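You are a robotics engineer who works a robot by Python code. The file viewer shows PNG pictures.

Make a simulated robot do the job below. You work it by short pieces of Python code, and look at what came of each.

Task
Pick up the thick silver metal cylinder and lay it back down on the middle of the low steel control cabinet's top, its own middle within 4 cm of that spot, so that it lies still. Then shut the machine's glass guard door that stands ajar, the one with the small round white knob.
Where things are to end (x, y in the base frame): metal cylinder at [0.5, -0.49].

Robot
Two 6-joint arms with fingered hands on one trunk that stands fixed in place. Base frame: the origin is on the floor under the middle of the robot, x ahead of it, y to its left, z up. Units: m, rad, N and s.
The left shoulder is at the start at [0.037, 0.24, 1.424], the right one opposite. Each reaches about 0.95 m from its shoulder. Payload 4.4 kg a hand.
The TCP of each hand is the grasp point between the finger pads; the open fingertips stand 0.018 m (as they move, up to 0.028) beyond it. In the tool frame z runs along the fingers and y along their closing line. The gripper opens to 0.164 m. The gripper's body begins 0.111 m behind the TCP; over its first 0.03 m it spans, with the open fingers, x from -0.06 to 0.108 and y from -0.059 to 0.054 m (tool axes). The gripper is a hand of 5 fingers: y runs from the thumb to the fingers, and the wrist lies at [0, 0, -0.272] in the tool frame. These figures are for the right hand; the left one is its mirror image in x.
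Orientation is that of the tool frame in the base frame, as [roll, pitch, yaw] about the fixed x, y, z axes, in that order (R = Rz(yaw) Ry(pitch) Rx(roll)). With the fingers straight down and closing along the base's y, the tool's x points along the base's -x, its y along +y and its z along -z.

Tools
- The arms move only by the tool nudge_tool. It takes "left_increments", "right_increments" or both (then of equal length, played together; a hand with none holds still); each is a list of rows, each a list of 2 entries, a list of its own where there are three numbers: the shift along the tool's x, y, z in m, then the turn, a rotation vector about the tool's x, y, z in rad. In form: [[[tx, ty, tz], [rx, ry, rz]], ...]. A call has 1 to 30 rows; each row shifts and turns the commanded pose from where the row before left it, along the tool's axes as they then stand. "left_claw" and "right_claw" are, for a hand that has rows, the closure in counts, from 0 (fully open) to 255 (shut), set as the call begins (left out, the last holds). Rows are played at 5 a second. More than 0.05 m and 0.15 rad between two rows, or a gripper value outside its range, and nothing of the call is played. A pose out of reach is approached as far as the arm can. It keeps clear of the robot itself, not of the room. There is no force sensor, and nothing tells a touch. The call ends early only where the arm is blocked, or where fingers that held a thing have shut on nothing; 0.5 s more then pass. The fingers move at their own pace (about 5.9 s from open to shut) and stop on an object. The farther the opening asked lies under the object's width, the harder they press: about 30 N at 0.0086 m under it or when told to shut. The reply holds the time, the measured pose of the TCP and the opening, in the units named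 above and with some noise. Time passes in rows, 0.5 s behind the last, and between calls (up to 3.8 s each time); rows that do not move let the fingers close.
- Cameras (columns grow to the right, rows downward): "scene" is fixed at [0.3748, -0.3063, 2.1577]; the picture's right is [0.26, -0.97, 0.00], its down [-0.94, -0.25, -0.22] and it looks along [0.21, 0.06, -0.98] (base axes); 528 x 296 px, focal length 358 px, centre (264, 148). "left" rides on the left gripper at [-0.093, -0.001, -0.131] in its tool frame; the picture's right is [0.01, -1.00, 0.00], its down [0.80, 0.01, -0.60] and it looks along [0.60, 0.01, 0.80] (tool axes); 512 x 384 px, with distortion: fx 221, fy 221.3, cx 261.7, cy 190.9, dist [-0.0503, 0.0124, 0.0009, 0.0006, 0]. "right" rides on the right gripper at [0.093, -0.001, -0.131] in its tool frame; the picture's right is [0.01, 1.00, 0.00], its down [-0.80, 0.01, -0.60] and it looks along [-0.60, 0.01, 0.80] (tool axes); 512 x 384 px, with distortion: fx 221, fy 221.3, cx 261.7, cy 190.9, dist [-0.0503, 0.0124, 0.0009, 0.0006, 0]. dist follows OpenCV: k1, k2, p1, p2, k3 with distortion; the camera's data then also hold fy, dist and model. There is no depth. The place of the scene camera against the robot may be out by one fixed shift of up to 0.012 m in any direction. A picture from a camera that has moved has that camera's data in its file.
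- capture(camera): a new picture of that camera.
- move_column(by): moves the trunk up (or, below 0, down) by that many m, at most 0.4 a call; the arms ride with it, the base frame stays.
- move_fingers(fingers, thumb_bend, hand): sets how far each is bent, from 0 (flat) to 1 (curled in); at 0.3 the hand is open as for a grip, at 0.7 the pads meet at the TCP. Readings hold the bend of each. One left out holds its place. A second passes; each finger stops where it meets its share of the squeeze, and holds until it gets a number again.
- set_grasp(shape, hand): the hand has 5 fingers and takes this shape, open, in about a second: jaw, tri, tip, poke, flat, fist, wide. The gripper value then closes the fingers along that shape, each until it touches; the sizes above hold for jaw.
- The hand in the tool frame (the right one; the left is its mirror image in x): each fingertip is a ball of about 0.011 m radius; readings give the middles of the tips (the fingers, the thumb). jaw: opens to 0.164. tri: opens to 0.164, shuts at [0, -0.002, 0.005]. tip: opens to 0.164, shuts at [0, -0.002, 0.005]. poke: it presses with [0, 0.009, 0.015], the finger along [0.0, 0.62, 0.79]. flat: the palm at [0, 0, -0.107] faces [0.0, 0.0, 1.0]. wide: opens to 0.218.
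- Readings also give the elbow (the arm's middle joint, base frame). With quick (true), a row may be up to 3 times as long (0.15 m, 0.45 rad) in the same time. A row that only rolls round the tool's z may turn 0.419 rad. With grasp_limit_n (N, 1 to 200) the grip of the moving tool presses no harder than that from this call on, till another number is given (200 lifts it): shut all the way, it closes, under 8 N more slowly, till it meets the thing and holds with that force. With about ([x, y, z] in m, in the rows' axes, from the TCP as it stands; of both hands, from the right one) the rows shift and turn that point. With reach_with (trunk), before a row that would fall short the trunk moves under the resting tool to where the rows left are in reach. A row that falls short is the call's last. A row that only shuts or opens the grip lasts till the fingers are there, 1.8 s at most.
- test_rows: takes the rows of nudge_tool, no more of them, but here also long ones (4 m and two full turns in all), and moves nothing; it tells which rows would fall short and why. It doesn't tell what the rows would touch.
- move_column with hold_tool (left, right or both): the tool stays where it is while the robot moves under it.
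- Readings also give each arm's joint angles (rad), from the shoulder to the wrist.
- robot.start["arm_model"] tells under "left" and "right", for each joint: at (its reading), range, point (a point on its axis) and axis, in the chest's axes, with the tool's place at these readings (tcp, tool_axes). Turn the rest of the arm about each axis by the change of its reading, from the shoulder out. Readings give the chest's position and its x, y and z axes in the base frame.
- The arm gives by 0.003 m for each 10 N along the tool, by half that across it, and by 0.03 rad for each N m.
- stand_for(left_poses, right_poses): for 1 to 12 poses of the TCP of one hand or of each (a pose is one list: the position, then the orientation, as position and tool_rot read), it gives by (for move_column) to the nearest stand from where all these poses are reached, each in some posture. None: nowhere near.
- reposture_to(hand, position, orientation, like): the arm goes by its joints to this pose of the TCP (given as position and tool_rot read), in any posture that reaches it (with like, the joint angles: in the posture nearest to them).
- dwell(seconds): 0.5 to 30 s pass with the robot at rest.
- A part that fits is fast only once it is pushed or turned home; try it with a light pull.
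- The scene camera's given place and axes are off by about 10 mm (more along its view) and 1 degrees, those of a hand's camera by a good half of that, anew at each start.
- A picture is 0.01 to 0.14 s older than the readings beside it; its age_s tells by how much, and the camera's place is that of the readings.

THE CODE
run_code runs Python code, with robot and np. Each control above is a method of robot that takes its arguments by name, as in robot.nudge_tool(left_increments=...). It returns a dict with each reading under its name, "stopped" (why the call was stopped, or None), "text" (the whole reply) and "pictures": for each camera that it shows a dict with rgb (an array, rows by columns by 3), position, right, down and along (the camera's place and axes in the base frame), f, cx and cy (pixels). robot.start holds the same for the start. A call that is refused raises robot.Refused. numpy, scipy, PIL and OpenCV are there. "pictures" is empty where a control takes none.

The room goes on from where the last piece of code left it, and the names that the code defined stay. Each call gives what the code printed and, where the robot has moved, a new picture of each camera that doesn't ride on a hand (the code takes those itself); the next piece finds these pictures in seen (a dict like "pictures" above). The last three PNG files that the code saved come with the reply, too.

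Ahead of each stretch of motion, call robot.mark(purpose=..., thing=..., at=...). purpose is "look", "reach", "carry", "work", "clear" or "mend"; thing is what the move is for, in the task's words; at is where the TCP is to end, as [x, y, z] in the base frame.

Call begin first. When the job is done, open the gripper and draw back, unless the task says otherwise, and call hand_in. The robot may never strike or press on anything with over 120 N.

Request:
begin()

```text
The code runs in /workdir/runs/start0.
t: 0.0
left_position: [0.6548, 0.2411, 1.0377]
left_tool_rot: [3.14, -0.002, -3.141]
left_opening: 0.1642
left_shape: jaw
left_bend: [0.3, 0.3]
left_fingertips: [[-0.0428, 0.0928, 0.0064], [-0.0143, 0.0928, 0.0062], [0.0143, 0.0923, 0.006], [0.0425, 0.0928, 0.0056], [0.0, -0.0964, 0.0025]]
left_joint angles: [0.892, 0.246, 0.0, 1.059, 0.283, -1.92, 1.716]
left_elbow: [0.3305, 0.2804, 1.2293]
right_position: [0.3714, -0.4255, 1.2716]
right_tool_rot: [-3.139, -0.001, -3.14]
right_opening: 0.164
right_shape: jaw
right_bend: [0.3, 0.3]
right_fingertips: [[0.0421, 0.093, 0.0071], [0.014, 0.0926, 0.0068], [-0.0135, 0.0926, 0.0065], [-0.0432, 0.0928, 0.007], [0.0001, -0.0967, 0.0048]]
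right_joint angles: [-0.089, 2.323, 0.0, 2.033, -0.909, 1.173, 1.904]
right_elbow: [0.0614, -0.5045, 1.6539]
trunk travel left (down, up): [-0.668, 0.074]
chest position: [0.0086, -0.0033, 1.415]
chest axes: [[1.0, -0.0002, -0.0072], [0.0002, 1.0, 0.0015], [0.0072, -0.0015, 1.0]]
at 0 s; pictures: scene
```

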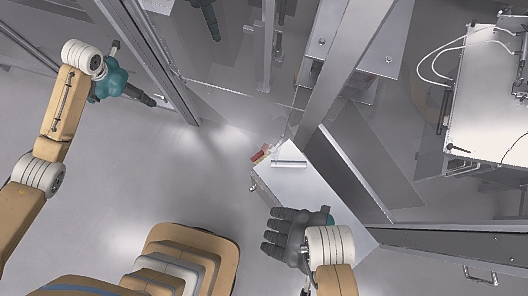

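```python
from PIL import Image
import cv2
print(robot.start.keys())
print(robot.start['arm_model'])
p=robot.start['pictures']['scene']
print({k:v for k,v in p.items() if k!='rgb'})
Image.fromarray(p['rgb']).resize((1584,888),Image.LANCZOS).save('s.png')
R0=robot.capture(camera='right'); L0=robot.capture(camera='left')
for n,c in (('right',R0),('left',L0)):
    q=c['pictures'][n]
    print({k:v for k,v in q.items() if k!='rgb'})
    Image.fromarray(q['rgb']).resize((1024,768),Image.LANCZOS).save(n+'.png')
```

```text
dict_keys(['stopped', 'text', 't', 'left_position', 'left_tool_rot', 'left_opening', 'left_shape', 'left_bend', 'left_fingertips', 'left_joint angles', 'left_elbow', 'right_position', 'right_tool_rot', 'right_opening', 'right_shape', 'right_bend', 'right_fingertips', 'right_joint angles', 'right_elbow', 'trunk travel left (down, up)', 'chest position', 'chest axes', 'pictures', 'arm_model'])
{'left': {'at': [0.89256, 0.24592, 0.0, 1.05872, 0.28344, -1.91934, 1.71566], 'range': [[-1.15192, 2.96706], [-0.40143, 2.56563], [0.0, 0.0], [0.03491, 2.51327], [-2.86234, 2.86234], [-2.00713, 2.00713], [-3.00197, 3.00197]], 'point': [[0.0115, 0.1726, 0.0009], [0.028, 0.2423, 0.0084], [0.1109, 0.2563, -0.0563], [0.3234, 0.2821, -0.1842], [0.4317, 0.275, -0.175], [0.6372, 0.2451, -0.0966], [0.6379, 0.245, -0.1516]], 'axis': [[0.0018, -0.9558, -0.294], [0.6229, -0.229, 0.748], [0.0, 0.0, 0.0], [-0.0405, -0.9644, -0.2614], [-0.9258, 0.1346, -0.3531], [-0.144, -0.9896, 0.0003], [-0.0122, 0.002, 0.9999]], 'slides': [False, False, False, False, False, False, False], 'tcp': [0.6406, 0.2446, -0.3686], 'tool_axes': [[-0.9999, -0.0004, -0.0122], [-0.0004, 1.0, -0.002], [0.0122, -0.002, -0.9999]]}, 'right': {'at': [-0.08936, 2.32356, 0.0, 2.03366, -0.90879, 1.17356, 1.90503], 'range':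 [[-1.15192, 2.96706], [-0.40143, 2.56563], [0.0, 0.0], [0.03491, 2.51327], [-2.86234, 2.86234], [-2.00713, 2.00713], [-3.00197, 3.00197]], 'point': [[0.0115, -0.1682, 0.0014], [0.0096, -0.2402, 0.0016], [0.0133, -0.3175, 0.0741], [0.0527, -0.4988, 0.2408], [0.1589, -0.4878, 0.2193], [0.3533, -0.4208, 0.1358], [0.3541, -0.421, 0.0808]], 'axis': [[-0.0018, -0.9549, 0.297], [-0.9965, 0.0265, 0.0792], [0.0, 0.0, 0.0], [0.0759, 0.6838, 0.7257], [0.8761, 0.3019, -0.376], [-0.3289, 0.9443, -0.0083], [0.0138, -0.004, -0.9999]], 'slides': [False, False, False, False, False, False, False], 'tcp': [0.357, -0.4219, -0.1361], 'tool_axes': [[-0.9999, -0.0011, -0.0137], [-0.001, 1.0, -0.004], [0.0138, -0.004, -0.9999]]}}
{'position': array([ 0.3748, -0.3063,  2.1577]), 'right': array([ 0.2575, -0.9663,  0.    ]), 'down': array([-0.9428, -0.2512, -0.219 ]), 'along': array([ 0.2116,  0.0564, -0.9757]), 'f': 357.5, 'cx': 264.0, 'cy': 148.0, 'age_s': 0.029}
{'position': array([ 0.28  , -0.4268,  1.4031]), 'right': array([-1.290e-02,  9.999e-01, -4.000e-04]), 'down': array([0.8011, 0.0106, 0.5984]), 'along': array([ 0.5984,  0.0075, -0.8012]), 'f': 221.0, 'cx': 261.7, 'cy': 190.9, 'fy': 221.3, 'dist': array([-0.0503,  0.0124,  0.0009,  0.0006,  0.    ]), 'model': 'radial', 'age_s': 0.047}
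{'position': array([0.7462, 0.2379, 1.169 ]), 'right': array([-1.200e-02, -9.999e-01, -7.000e-04]), 'down': array([-0.7998,  0.0092,  0.6002]), 'along': array([-0.6002,  0.0078, -0.7999]), 'f': 221.0, 'cx': 261.7, 'cy': 190.9, 'fy': 221.3, 'dist': array([-0.0503,  0.0124,  0.0009,  0.0006,  0.    ]), 'model': 'radial', 'age_s': 0.041}
at 0 s; pictures: s.png, right.png, left.png
```

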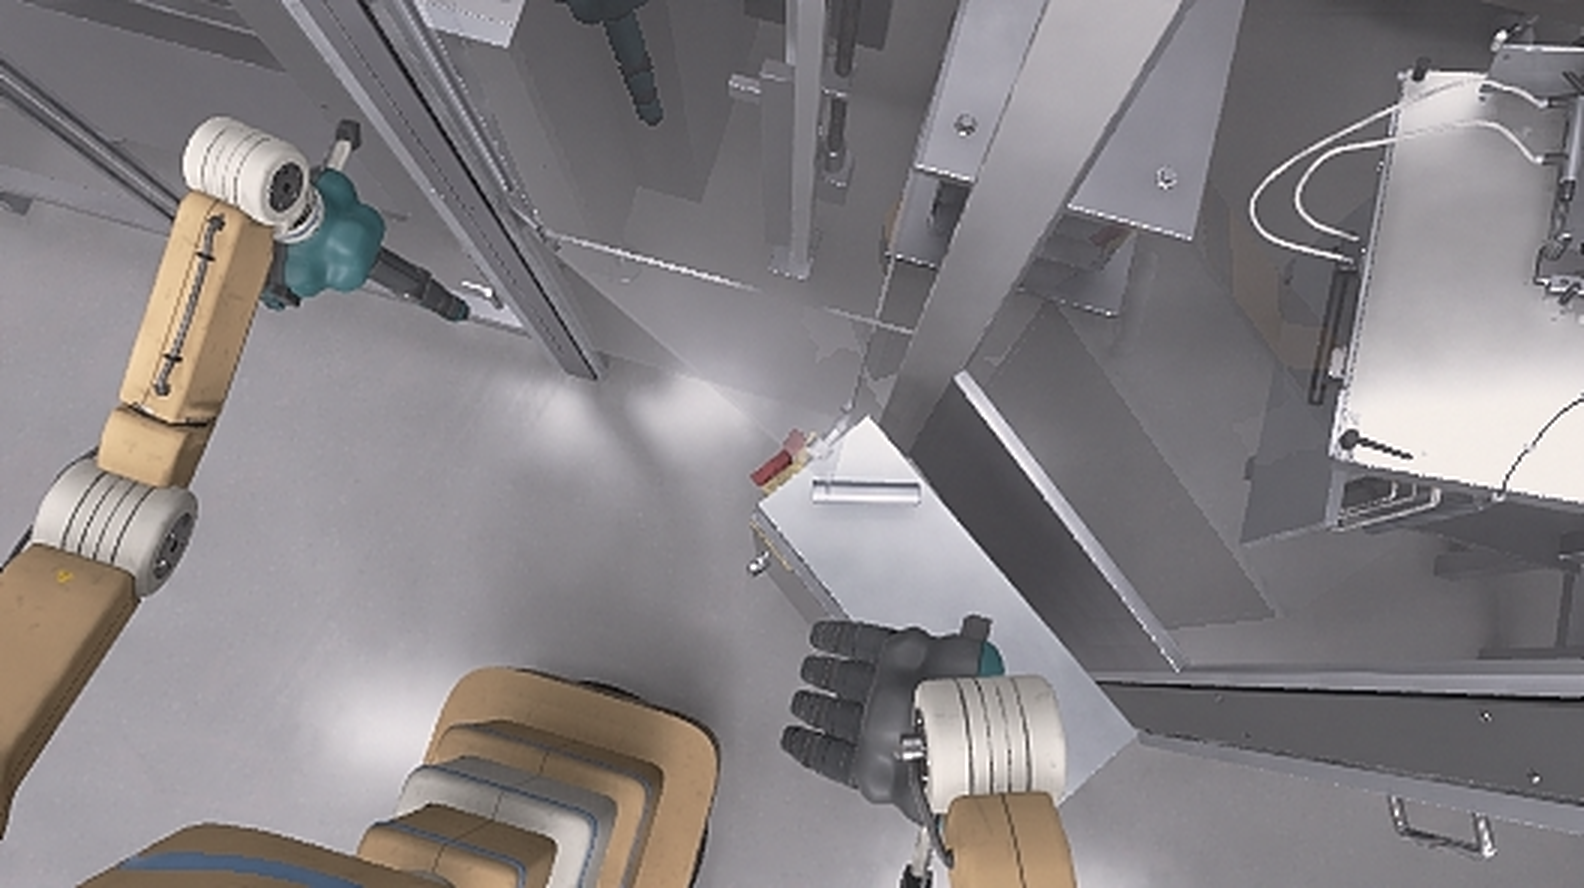

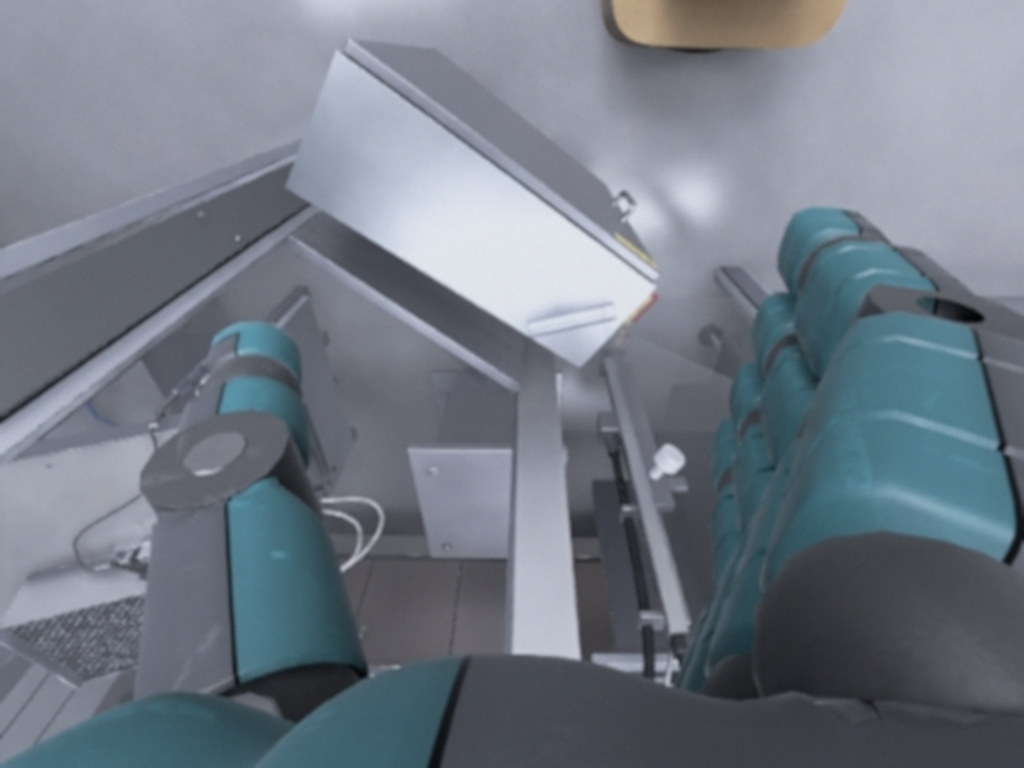

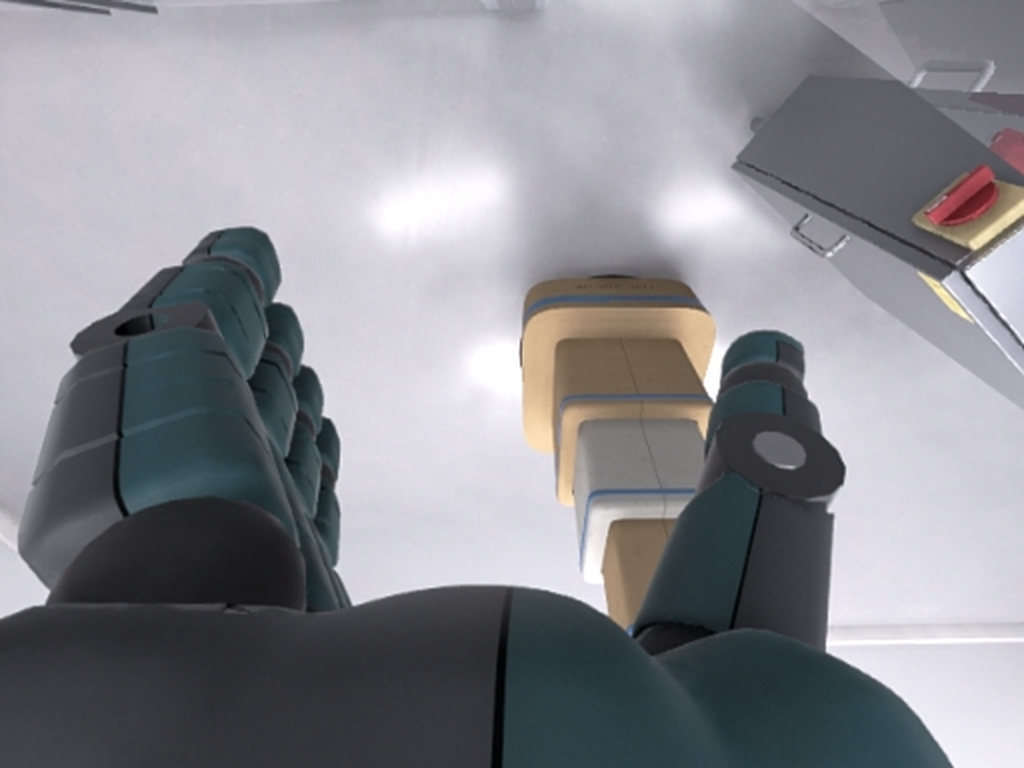

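```python
S0=robot.start['pictures']['scene']; Rp0=R0['pictures']['right']; Lp0=L0['pictures']['left']
def crop(p,x0,y0,x1,y1,s,name,grid=True):
    im=Image.fromarray(p['rgb'][y0:y1,x0:x1]).resize(((x1-x0)*s,(y1-y0)*s),Image.BICUBIC)
    a=np.array(im)
    if grid:
        for x in range((x0//10+1)*10,x1,10):
            X=int((x-x0+0.5)*s); cv2.line(a,(X,0),(X,8),(255,255,0),1); cv2.putText(a,str(x),(X-12,22),0,0.4,(255,255,0),1)
        for y in range((y0//10+1)*10,y1,10):
            Y=int((y-y0+0.5)*s); cv2.line(a,(0,Y),(8,Y),(255,255,0),1); cv2.putText(a,str(y),(10,Y+4),0,0.4,(255,255,0),1)
    Image.fromarray(a).save(name)
def avg(cam,n=6):
    ps=[robot.capture(camera=cam)['pictures'][cam] for _ in range(n)]
    q=dict(ps[-1]); q['rgb']=np.mean([p['rgb'].astype(float) for p in ps],0).round().astype(np.uint8); return q
S0=avg('scene'); Rp0=avg('right')
crop(S0,235,115,335,200,12,'a.png')
crop(Rp0,245,115,365,255,8,'b.png')
crop(S0,140,0,340,160,7,'c.png')
print(robot.capture(camera='scene')['t'])
```

```text
Traceback (most recent call last):
  File "code2", line 18, in <module>
    print(robot.capture(camera='scene')['t'])
          ~~~~~~~~~~~~~~~~~~~~~~~~~~~~~^^^^^
KeyError: 't'
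at 0 s; pictures: a.png, b.png, c.png
```

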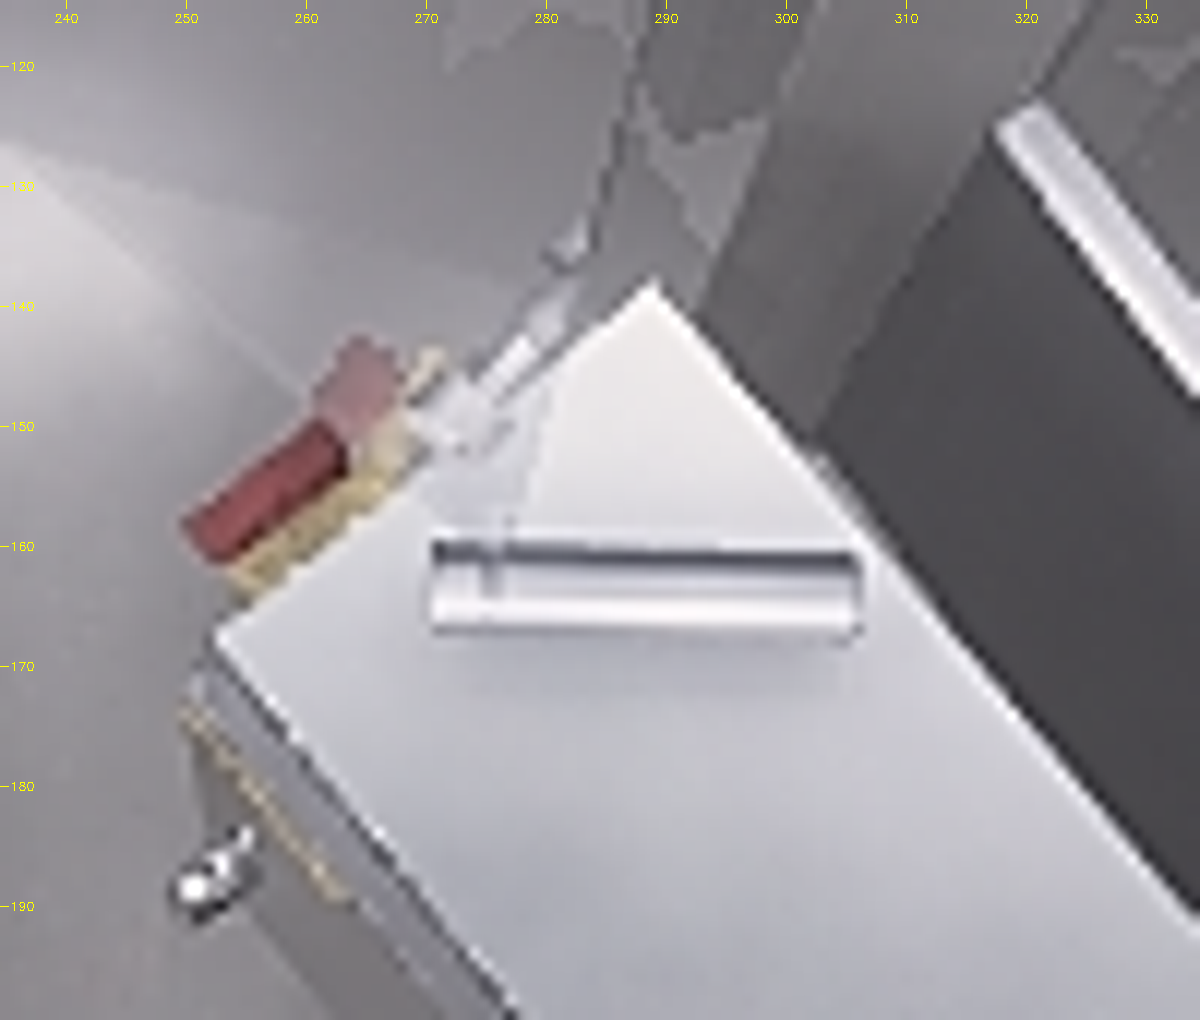

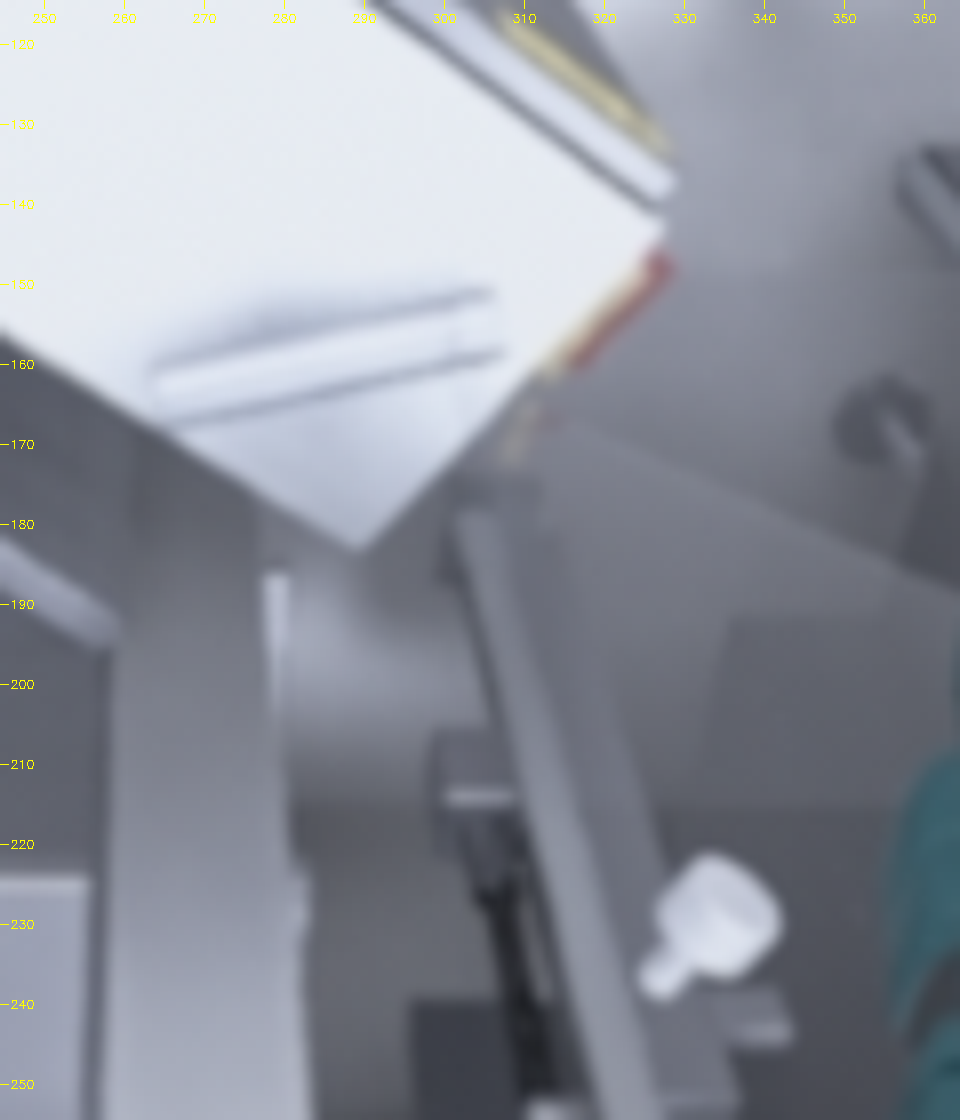

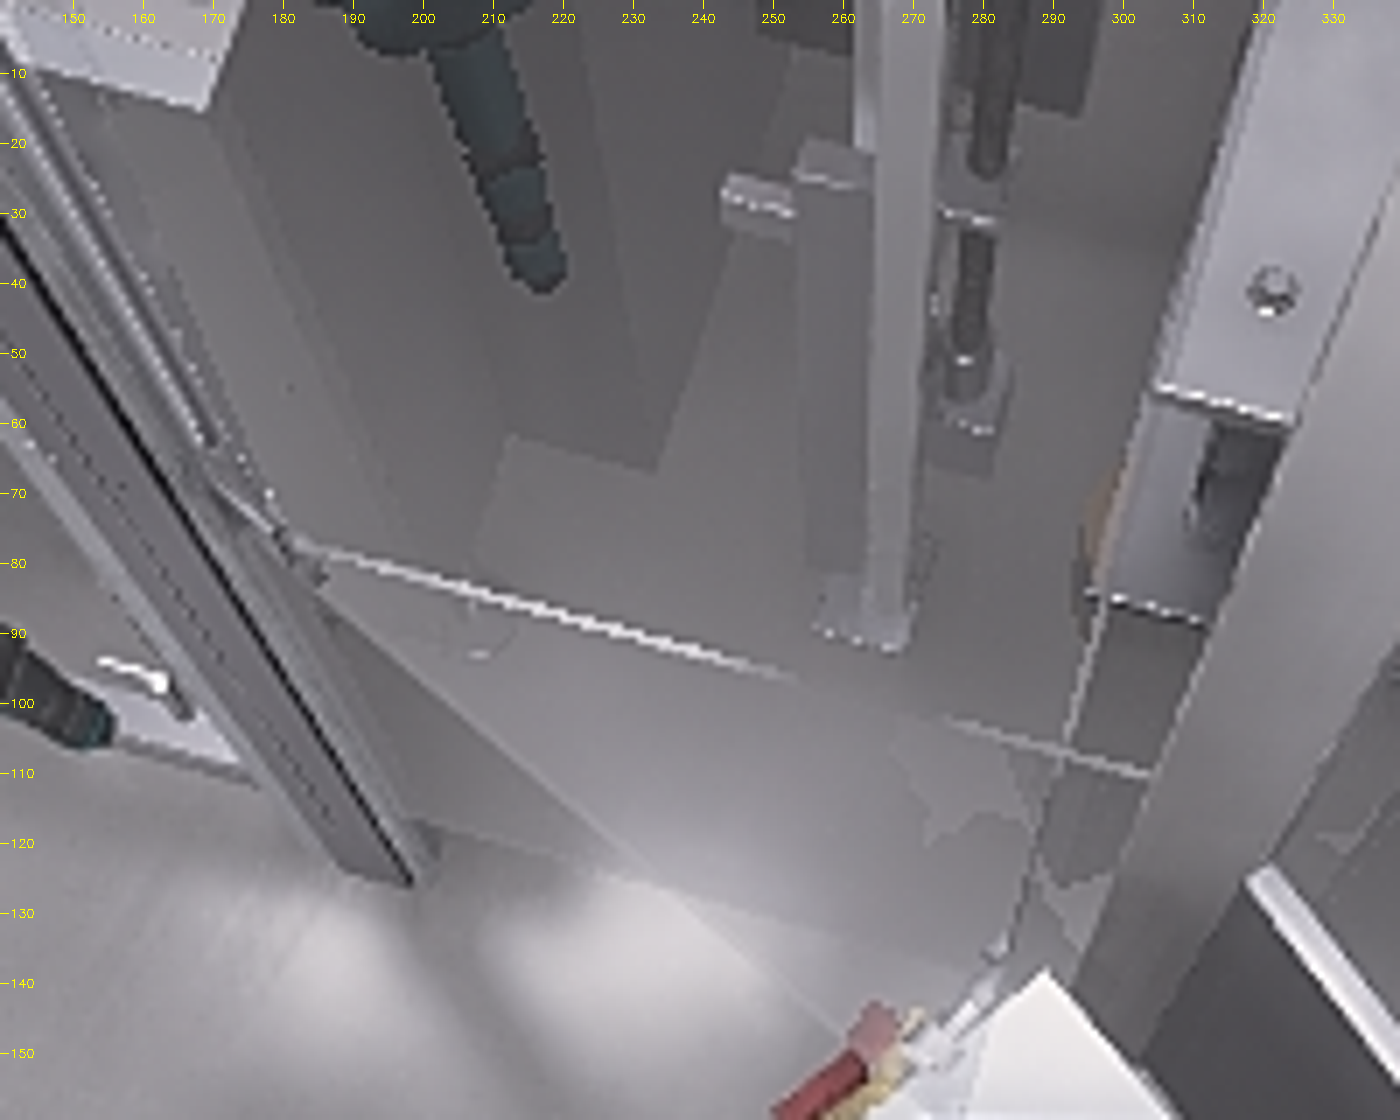

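```python
def ray(p,u,v):
    if 'dist' in p:
        K=np.array([[p['f'],0,p['cx']],[0,p['fy'],p['cy']],[0,0,1]])
        x,y=cv2.undistortPoints(np.array([[[u,v]]],float),K,np.array(p['dist']))[0,0]
    else: x=(u-p['cx'])/p['f']; y=(v-p['cy'])/p['f']
    d=x*np.array(p['right'])+y*np.array(p['down'])+np.array(p['along'])
    return np.array(p['position']),d/np.linalg.norm(d)
def proj(p,P):
    P=np.atleast_2d(P)-p['position']; c=np.c_[P@p['right'],P@p['down'],P@p['along']]
    if 'dist' in p:
        K=np.array([[p['f'],0,p['cx']],[0,p['fy'],p['cy']],[0,0,1]])
        return cv2.projectPoints(c,np.zeros(3),np.zeros(3),K,np.array(p['dist']))[0][:,0]
    return np.c_[c[:,0]/c[:,2]*p['f']+p['cx'],c[:,1]/c[:,2]*p['f']+p['cy']]
def tri(*obs):
    A=np.zeros((3,3));b=np.zeros(3);rs=[ray(*o) for o in obs]
    for o,d in rs:
        M=np.eye(3)-np.outer(d,d);A+=M;b+=M@o
    X=np.linalg.solve(A,b)
    return X.round(4),[round(float(np.linalg.norm(np.cross(X-o,d))),4) for o,d in rs]
def onz(p,u,v,z):
    o,d=ray(p,u,v); return (o+d*(z-o[2])/d[2]).round(4)
print('far corner',tri((S0,288.7,138),(Rp0,289.3,183.5)))
print('left corner',tri((S0,252.3,167.3),(Rp0,328,143)))
print('left corner 3',tri((S0,252.3,167.3),(Rp0,328,143),(Lp0,481,135.5)))
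print('right corner',tri((S0,379.5,244.5),(Rp0,143,93.5)))
print('cyl L',tri((S0,270.3,163.3),(Rp0,307,154.5)))
print('cyl R',tri((S0,306.2,164.3),(Rp0,263.5,164.5)))
print('knob',tri((S0,272.5,149),(Rp0,334.5,229)))
print('knob in',tri((S0,282,135),(Rp0,327,237)))
Lp0=avg('left')
crop(Lp0,350,0,512,220,6,'a.png')
crop(Rp0,120,0,400,340,4,'b.png')
a=S0['rgb'].astype(float); g=np.clip((a-80)*2.5,0,255).astype(np.uint8)
q=dict(S0);q['rgb']=g;crop(q,100,0,340,180,6,'c.png')
```

```text
far corner (array([ 0.7563, -0.3137,  0.7151]), [0.0026, 0.0026])
left corner (array([ 0.5991, -0.1951,  0.6969]), [0.0014, 0.0014])
left corner 3 (array([ 0.5792, -0.2057,  0.7543]), [0.0129, 0.0088, 0.007])
right corner (array([ 0.4247, -0.74  ,  0.7829]), [0.0051, 0.0051])
cyl L (array([ 0.6321, -0.2652,  0.7183]), [0.0009, 0.0009])
cyl R (array([ 0.6632, -0.4109,  0.7352]), [0.005, 0.005])
knob (array([ 0.6113, -0.2715,  1.087 ]), [0.0012, 0.0012])
knob in (array([ 0.6629, -0.2807,  1.0673]), [0.0075, 0.0075])
at 0 s; pictures: a.png, b.png, c.png
```

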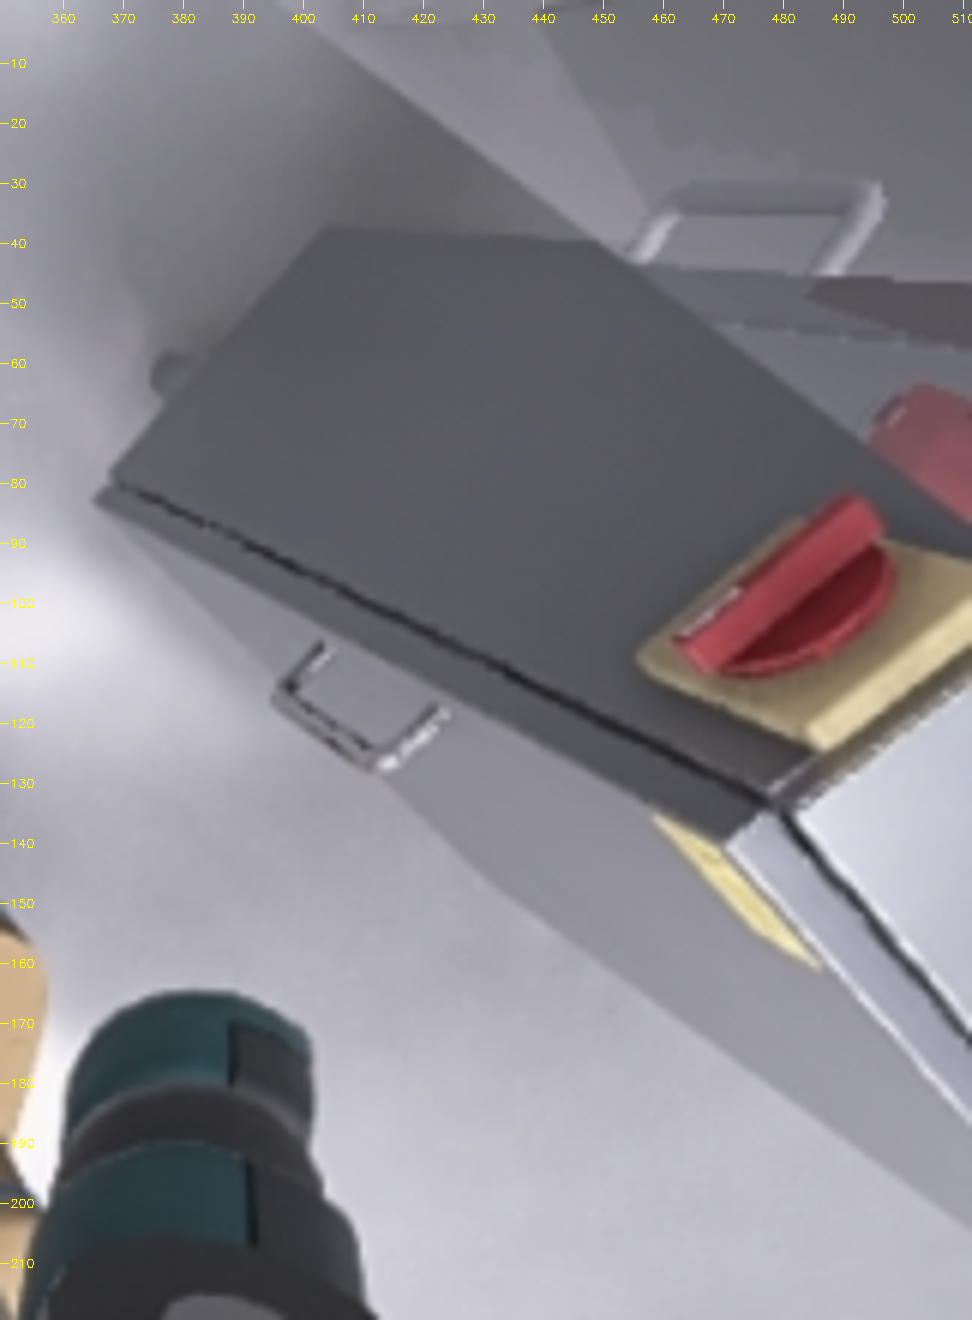

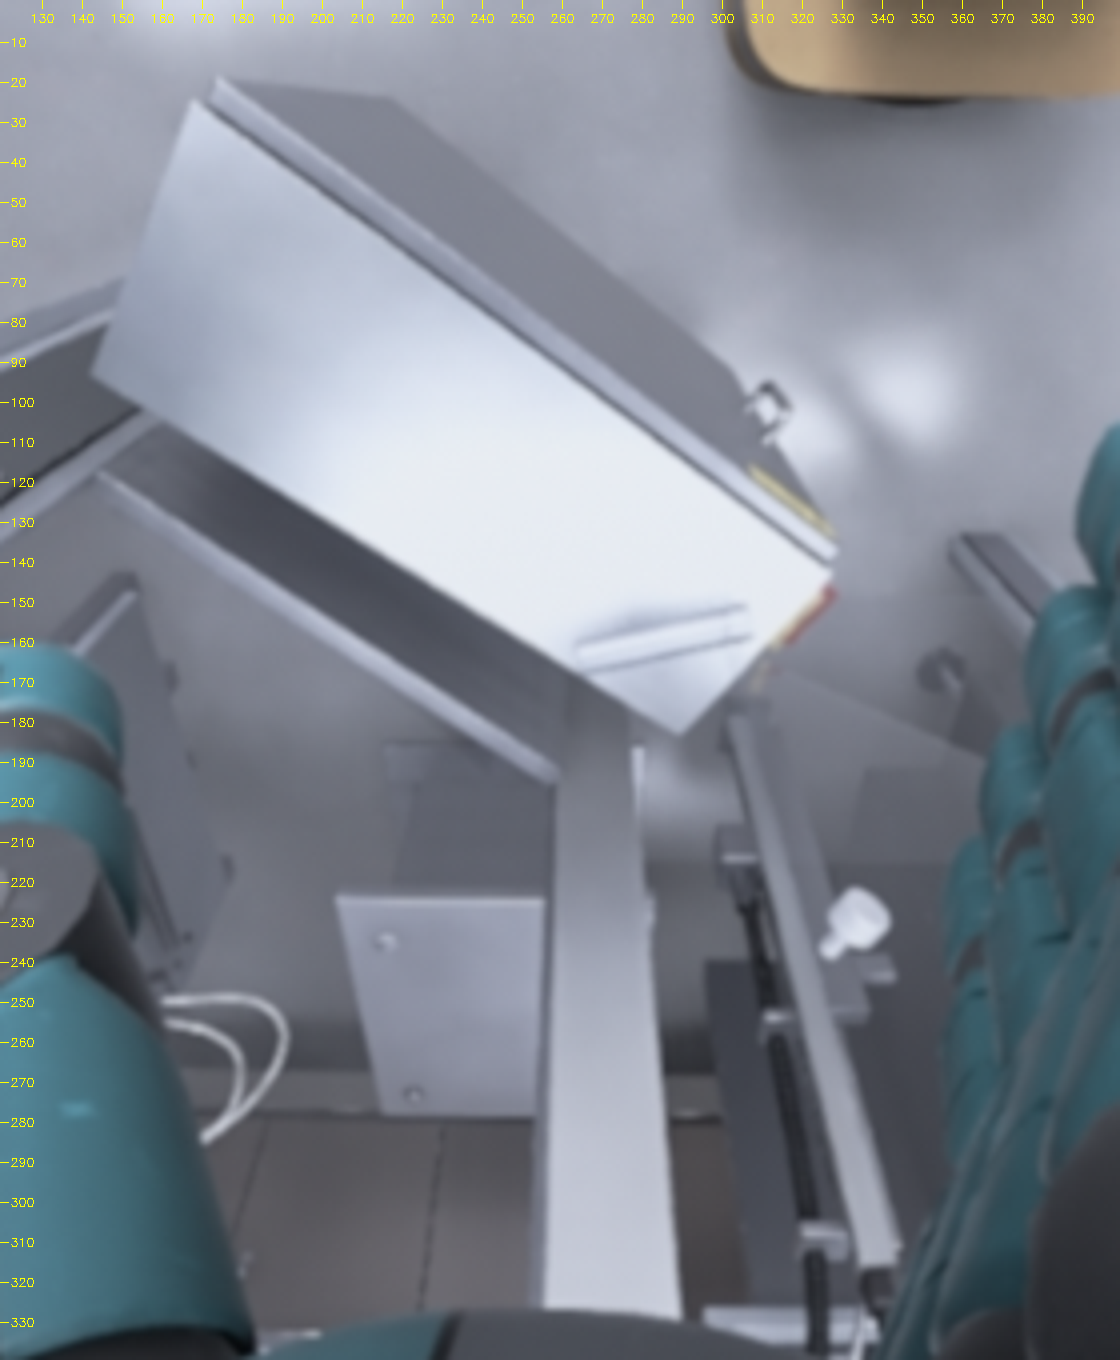

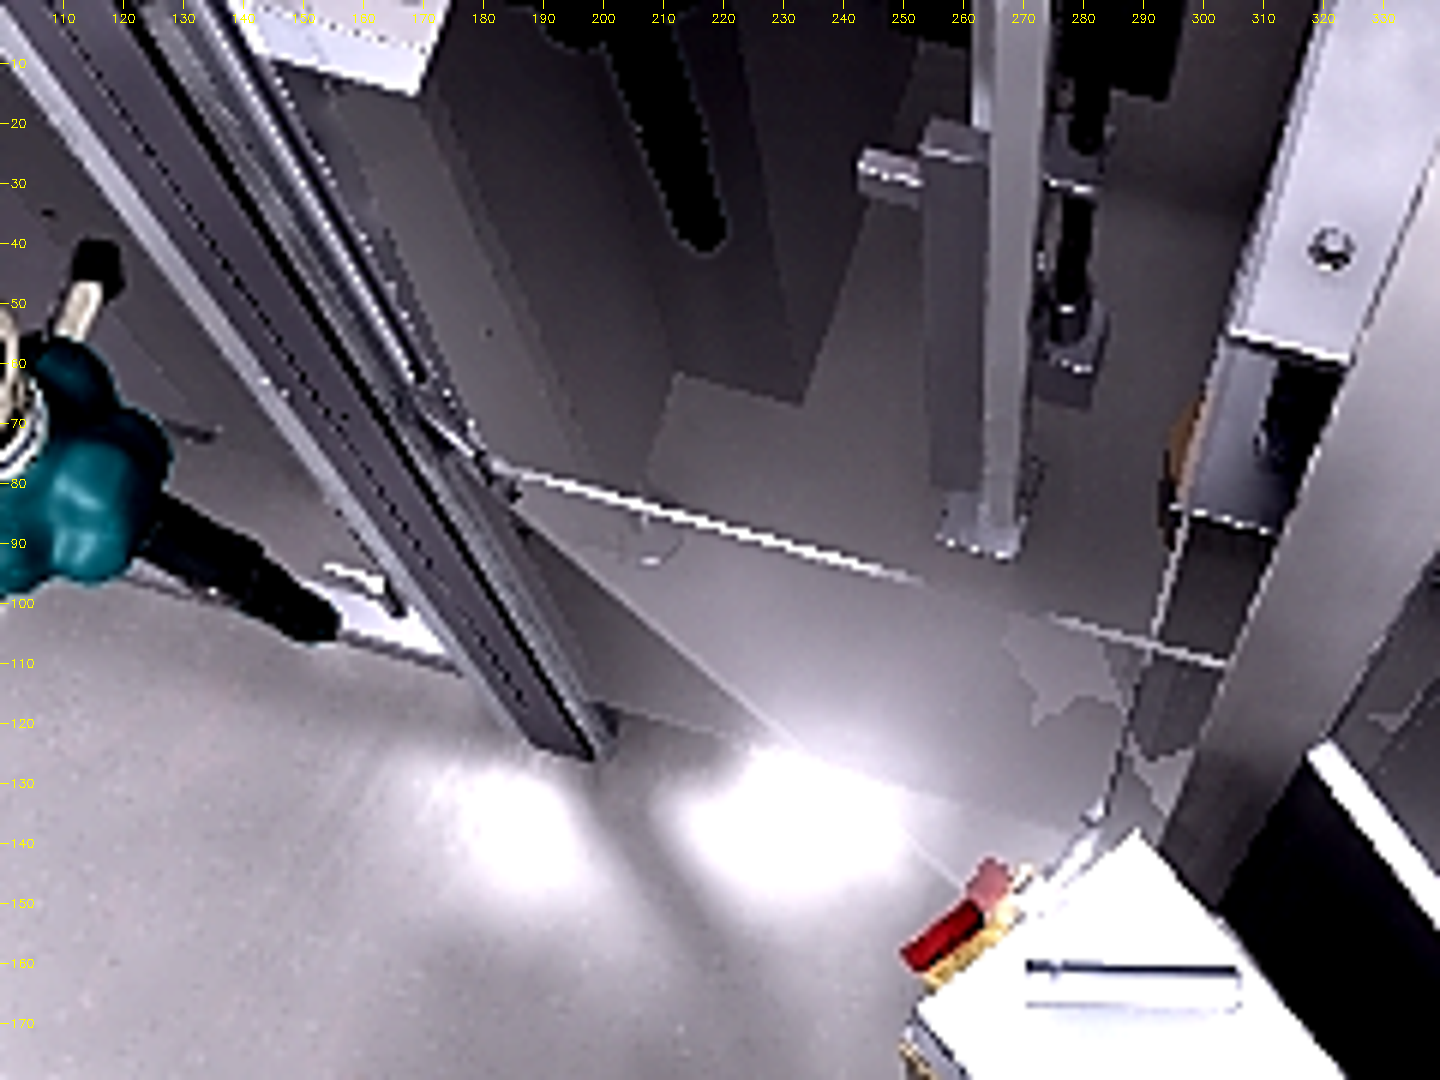

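```python
cr=[(289.3,183.5),(328,143),(168,24),(141.5,93.5)]
for z in (0.70,0.72,0.74,0.75,0.76,0.78):
    P=np.array([onz(Rp0,*c,z) for c in cr]); print(z,P.mean(0).round(3),[round(np.linalg.norm(P[i]-P[(i+1)%4]),3) for i in range(4)],P[:,:2].round(3).tolist())
    print('   scene',[onz(S0,*c,z)[:2].round(3).tolist() for c in [(288.7,138),(252.3,167.3),(379.5,244.5)]],'left',onz(Lp0,481.5,134.5,z))
print(tri((Rp0,328,143),(Lp0,481.5,134.5)))
print(tri((Rp0,329,136.5),(Lp0,470.5,140.5)))
for z in (0.76,0.78,0.8,0.82,0.85):
    print(z,'door corner',onz(S0,275.5,163.5,z),onz(Rp0,301,156.5,z),'hinge',onz(S0,184,83,z),'R edge',onz(Rp0,364,188.5,z),onz(Rp0,320,168.5,z),'L edge',onz(Lp0,402,5,z),onz(Lp0,511,86,z))
    print('   rail',onz(S0,183,77.5,z),onz(S0,303,110,z))
print('post foot',onz(S0,198.5,126,0),onz(S0,189,124,0),onz(S0,202,121,0))
# vertical vanishing
print(proj(S0,S0['position']+[0,0,-1]))
for uv in [(275.5,163.5),(284,134),(288,120),(292,105),(297,86),(304,56),(318,5)]: print(uv,onz(S0,*uv,0.8))
crop(S0,290,0,440,296,4,'a.png')
```

```text
0.7 [ 0.518 -0.493  0.7  ] [np.float64(0.208), np.float64(0.578), np.float64(0.21), np.float64(0.579)] [[0.768, -0.314], [0.597, -0.195], [0.268, -0.671], [0.44, -0.791]]
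   scene [[0.759, -0.311], [0.6, -0.196], [0.432, -0.762]] left [ 0.5513 -0.2651  0.7   ]
0.72 [ 0.511 -0.491  0.72 ] [np.float64(0.202), np.float64(0.562), np.float64(0.204), np.float64(0.563)] [[0.754, -0.317], [0.588, -0.202], [0.268, -0.664], [0.436, -0.781]]
   scene [[0.754, -0.311], [0.596, -0.198], [0.431, -0.756]] left [ 0.5596 -0.2437  0.72  ]
0.74 [ 0.505 -0.489  0.74 ] [np.float64(0.196), np.float64(0.546), np.float64(0.198), np.float64(0.546)] [[0.74, -0.32], [0.579, -0.208], [0.268, -0.657], [0.431, -0.77]]
   scene [[0.749, -0.311], [0.593, -0.199], [0.43, -0.75]] left [ 0.5679 -0.2222  0.74  ]
0.75 [ 0.501 -0.488  0.75 ] [np.float64(0.193), np.float64(0.537), np.float64(0.195), np.float64(0.538)] [[0.733, -0.322], [0.574, -0.212], [0.269, -0.653], [0.429, -0.765]]
   scene [[0.746, -0.311], [0.592, -0.2], [0.43, -0.746]] left [ 0.572  -0.2115  0.75  ]
0.76 [ 0.498 -0.487  0.76 ] [np.float64(0.19), np.float64(0.529), np.float64(0.192), np.float64(0.53)] [[0.726, -0.323], [0.57, -0.215], [0.269, -0.65], [0.426, -0.76]]
   scene [[0.744, -0.311], [0.59, -0.201], [0.429, -0.743]] left [ 0.5762 -0.2008  0.76  ]
0.78 [ 0.491 -0.485  0.78 ] [np.float64(0.185), np.float64(0.513), np.float64(0.186), np.float64(0.513)] [[0.712, -0.327], [0.561, -0.221], [0.269, -0.643], [0.422, -0.75]]
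   scene [[0.738, -0.311], [0.587, -0.202], [0.428, -0.737]] left [ 0.5845 -0.1793  0.78  ]
(array([ 0.5731, -0.2114,  0.7508]), [0.0009, 0.0009])
(array([ 0.5552, -0.208 ,  0.739 ]), [0.0018, 0.0018])
0.76 door corner [ 0.6288 -0.2858  0.76  ] [ 0.6187 -0.2944  0.76  ] hinge [0.8608 0.1691 0.76  ] R edge [ 0.7443 -0.049   0.76  ] [ 0.6631 -0.2245  0.76  ] L edge [0.7755 0.0337 0.76  ] [ 0.6665 -0.2011  0.76  ]
   rail [0.8832 0.1806 0.76  ] [ 0.8736 -0.339   0.76  ]
0.78 door corner [ 0.6251 -0.2861  0.78  ] [ 0.6082 -0.2985  0.78  ] hinge [0.8538 0.1623 0.78  ] R edge [ 0.7299 -0.0607  0.78  ] [ 0.6511 -0.2308  0.78  ] L edge [0.7741 0.0437 0.78  ] [ 0.6704 -0.1796  0.78  ]
   rail [0.8759 0.1737 0.78  ] [ 0.8665 -0.3386  0.78  ]
0.8 door corner [ 0.6215 -0.2864  0.8   ] [ 0.5977 -0.3027  0.8   ] hinge [0.8469 0.1555 0.8   ] R edge [ 0.7155 -0.0725  0.8   ] [ 0.6392 -0.2371  0.8   ] L edge [0.7727 0.0536 0.8   ] [ 0.6743 -0.1582  0.8   ]
   rail [0.8686 0.1667 0.8   ] [ 0.8593 -0.3381  0.8   ]
0.82 door corner [ 0.6179 -0.2867  0.82  ] [ 0.5871 -0.3068  0.82  ] hinge [0.8399 0.1487 0.82  ] R edge [ 0.701  -0.0842  0.82  ] [ 0.6273 -0.2434  0.82  ] L edge [0.7712 0.0636 0.82  ] [ 0.6782 -0.1367  0.82  ]
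   rail [0.8614 0.1597 0.82  ] [ 0.8522 -0.3376  0.82  ]
0.85 door corner [ 0.6124 -0.2872  0.85  ] [ 0.5713 -0.313   0.85  ] hinge [0.8295 0.1385 0.85  ] R edge [ 0.6794 -0.1019  0.85  ] [ 0.6094 -0.2528  0.85  ] L edge [0.7691 0.0786 0.85  ] [ 0.684  -0.1045  0.85  ]
   rail [0.8504 0.1493 0.85  ] [ 0.8415 -0.3369  0.85  ]
post foot [0.8736 0.2518 0.    ] [0.8707 0.3134 0.    ] [0.9105 0.2402 0.    ]
[[264.         228.24239008]]
(275.5, 163.5) [ 0.6215 -0.2864  0.8   ]
(284, 134) [ 0.7439 -0.2892  0.8   ]
(288, 120) [ 0.8036 -0.2904  0.8   ]
(292, 105) [ 0.8684 -0.2907  0.8   ]
(297, 86) [ 0.9523 -0.2907  0.8   ]
(304, 56) [ 1.0882 -0.2872  0.8   ]
(318, 5) [ 1.3343 -0.2896  0.8   ]
at 0 s; pictures: a.png
```

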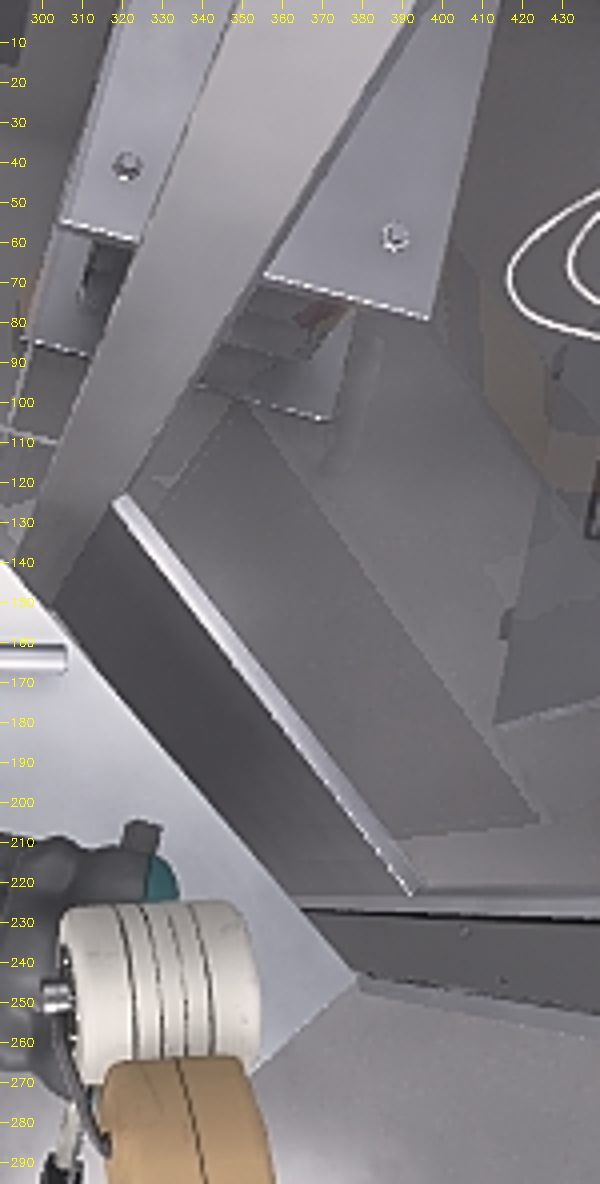

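```python
from scipy.spatial.transform import Rotation as Rot
from scipy.optimize import least_squares
st=robot.start
def RM(e): return Rot.from_euler('xyz',e).as_matrix()
def tips(r,h): return np.array(r[h+'_position'])+np.array(r[h+'_fingertips'])@RM(r[h+'_tool_rot']).T
print(proj(S0,tips(st,'right')),proj(S0,tips(st,'left')))
print(proj(Rp0,tips(st,'right')),proj(Lp0,tips(st,'left')))
def over(p,box,s,name,pts=(),lines=(),gain=None):
    x0,y0,x1,y1=box
    q=dict(p)
    if gain: q['rgb']=np.clip((p['rgb'].astype(float)-gain[0])*gain[1],0,255).astype(np.uint8)
    crop(q,x0,y0,x1,y1,s,name)
    a=np.array(Image.open(name))
    f=lambda uv:(int(round((uv[0]-x0+.5)*s)),int(round((uv[1]-y0+.5)*s)))
    for P in pts: cv2.circle(a,f(proj(p,P)[0]),3,(255,0,0),-1)
    for A,B in lines:
        Q=np.linspace(A,B,30); Q=Q[(Q-p['position'])@p['along']>0.03]
        if len(Q)==0: continue
        for uv in proj(p,Q):
            if np.abs(uv).max()<3000: cv2.circle(a,f(uv),1,(0,255,0),-1)
    Image.fromarray(a).save(name)
over(S0,(245,190,385,296),8,'a.png',pts=tips(st,'right'))
over(S0,(50,30,190,130),8,'b.png',pts=tips(st,'left'))
over(Rp0,(250,130,380,330),6,'c.png',lines=[([.607,-.297,.78],[.607,-.297,1.3])],gain=(60,1.5))
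```

```text
[[269.66810115 249.90644308]
 [272.7588587  238.31827201]
 [275.58934476 227.08113641]
 [278.5145517  215.0962116 ]
 [350.7622623  253.41772699]] [[104.89542504  83.10777379]
 [101.87379601  90.77602988]
 [ 98.95089174  98.58914609]
 [ 95.72837386 106.28099172]
 [153.82008149 108.17318996]]
[[404.82758078 125.69009955]
 [389.6780759  163.37165485]
 [377.76774568 193.68704144]
 [366.80469287 220.14131347]
 [133.11208416 178.74309229]] [[115.16538846 125.10634463]
 [130.4625636  163.49671168]
 [143.83767826 194.93262796]
 [153.75069085 220.77658603]
 [389.11759834 179.89224511]]
at 0 s; pictures: a.png, b.png, c.png
```

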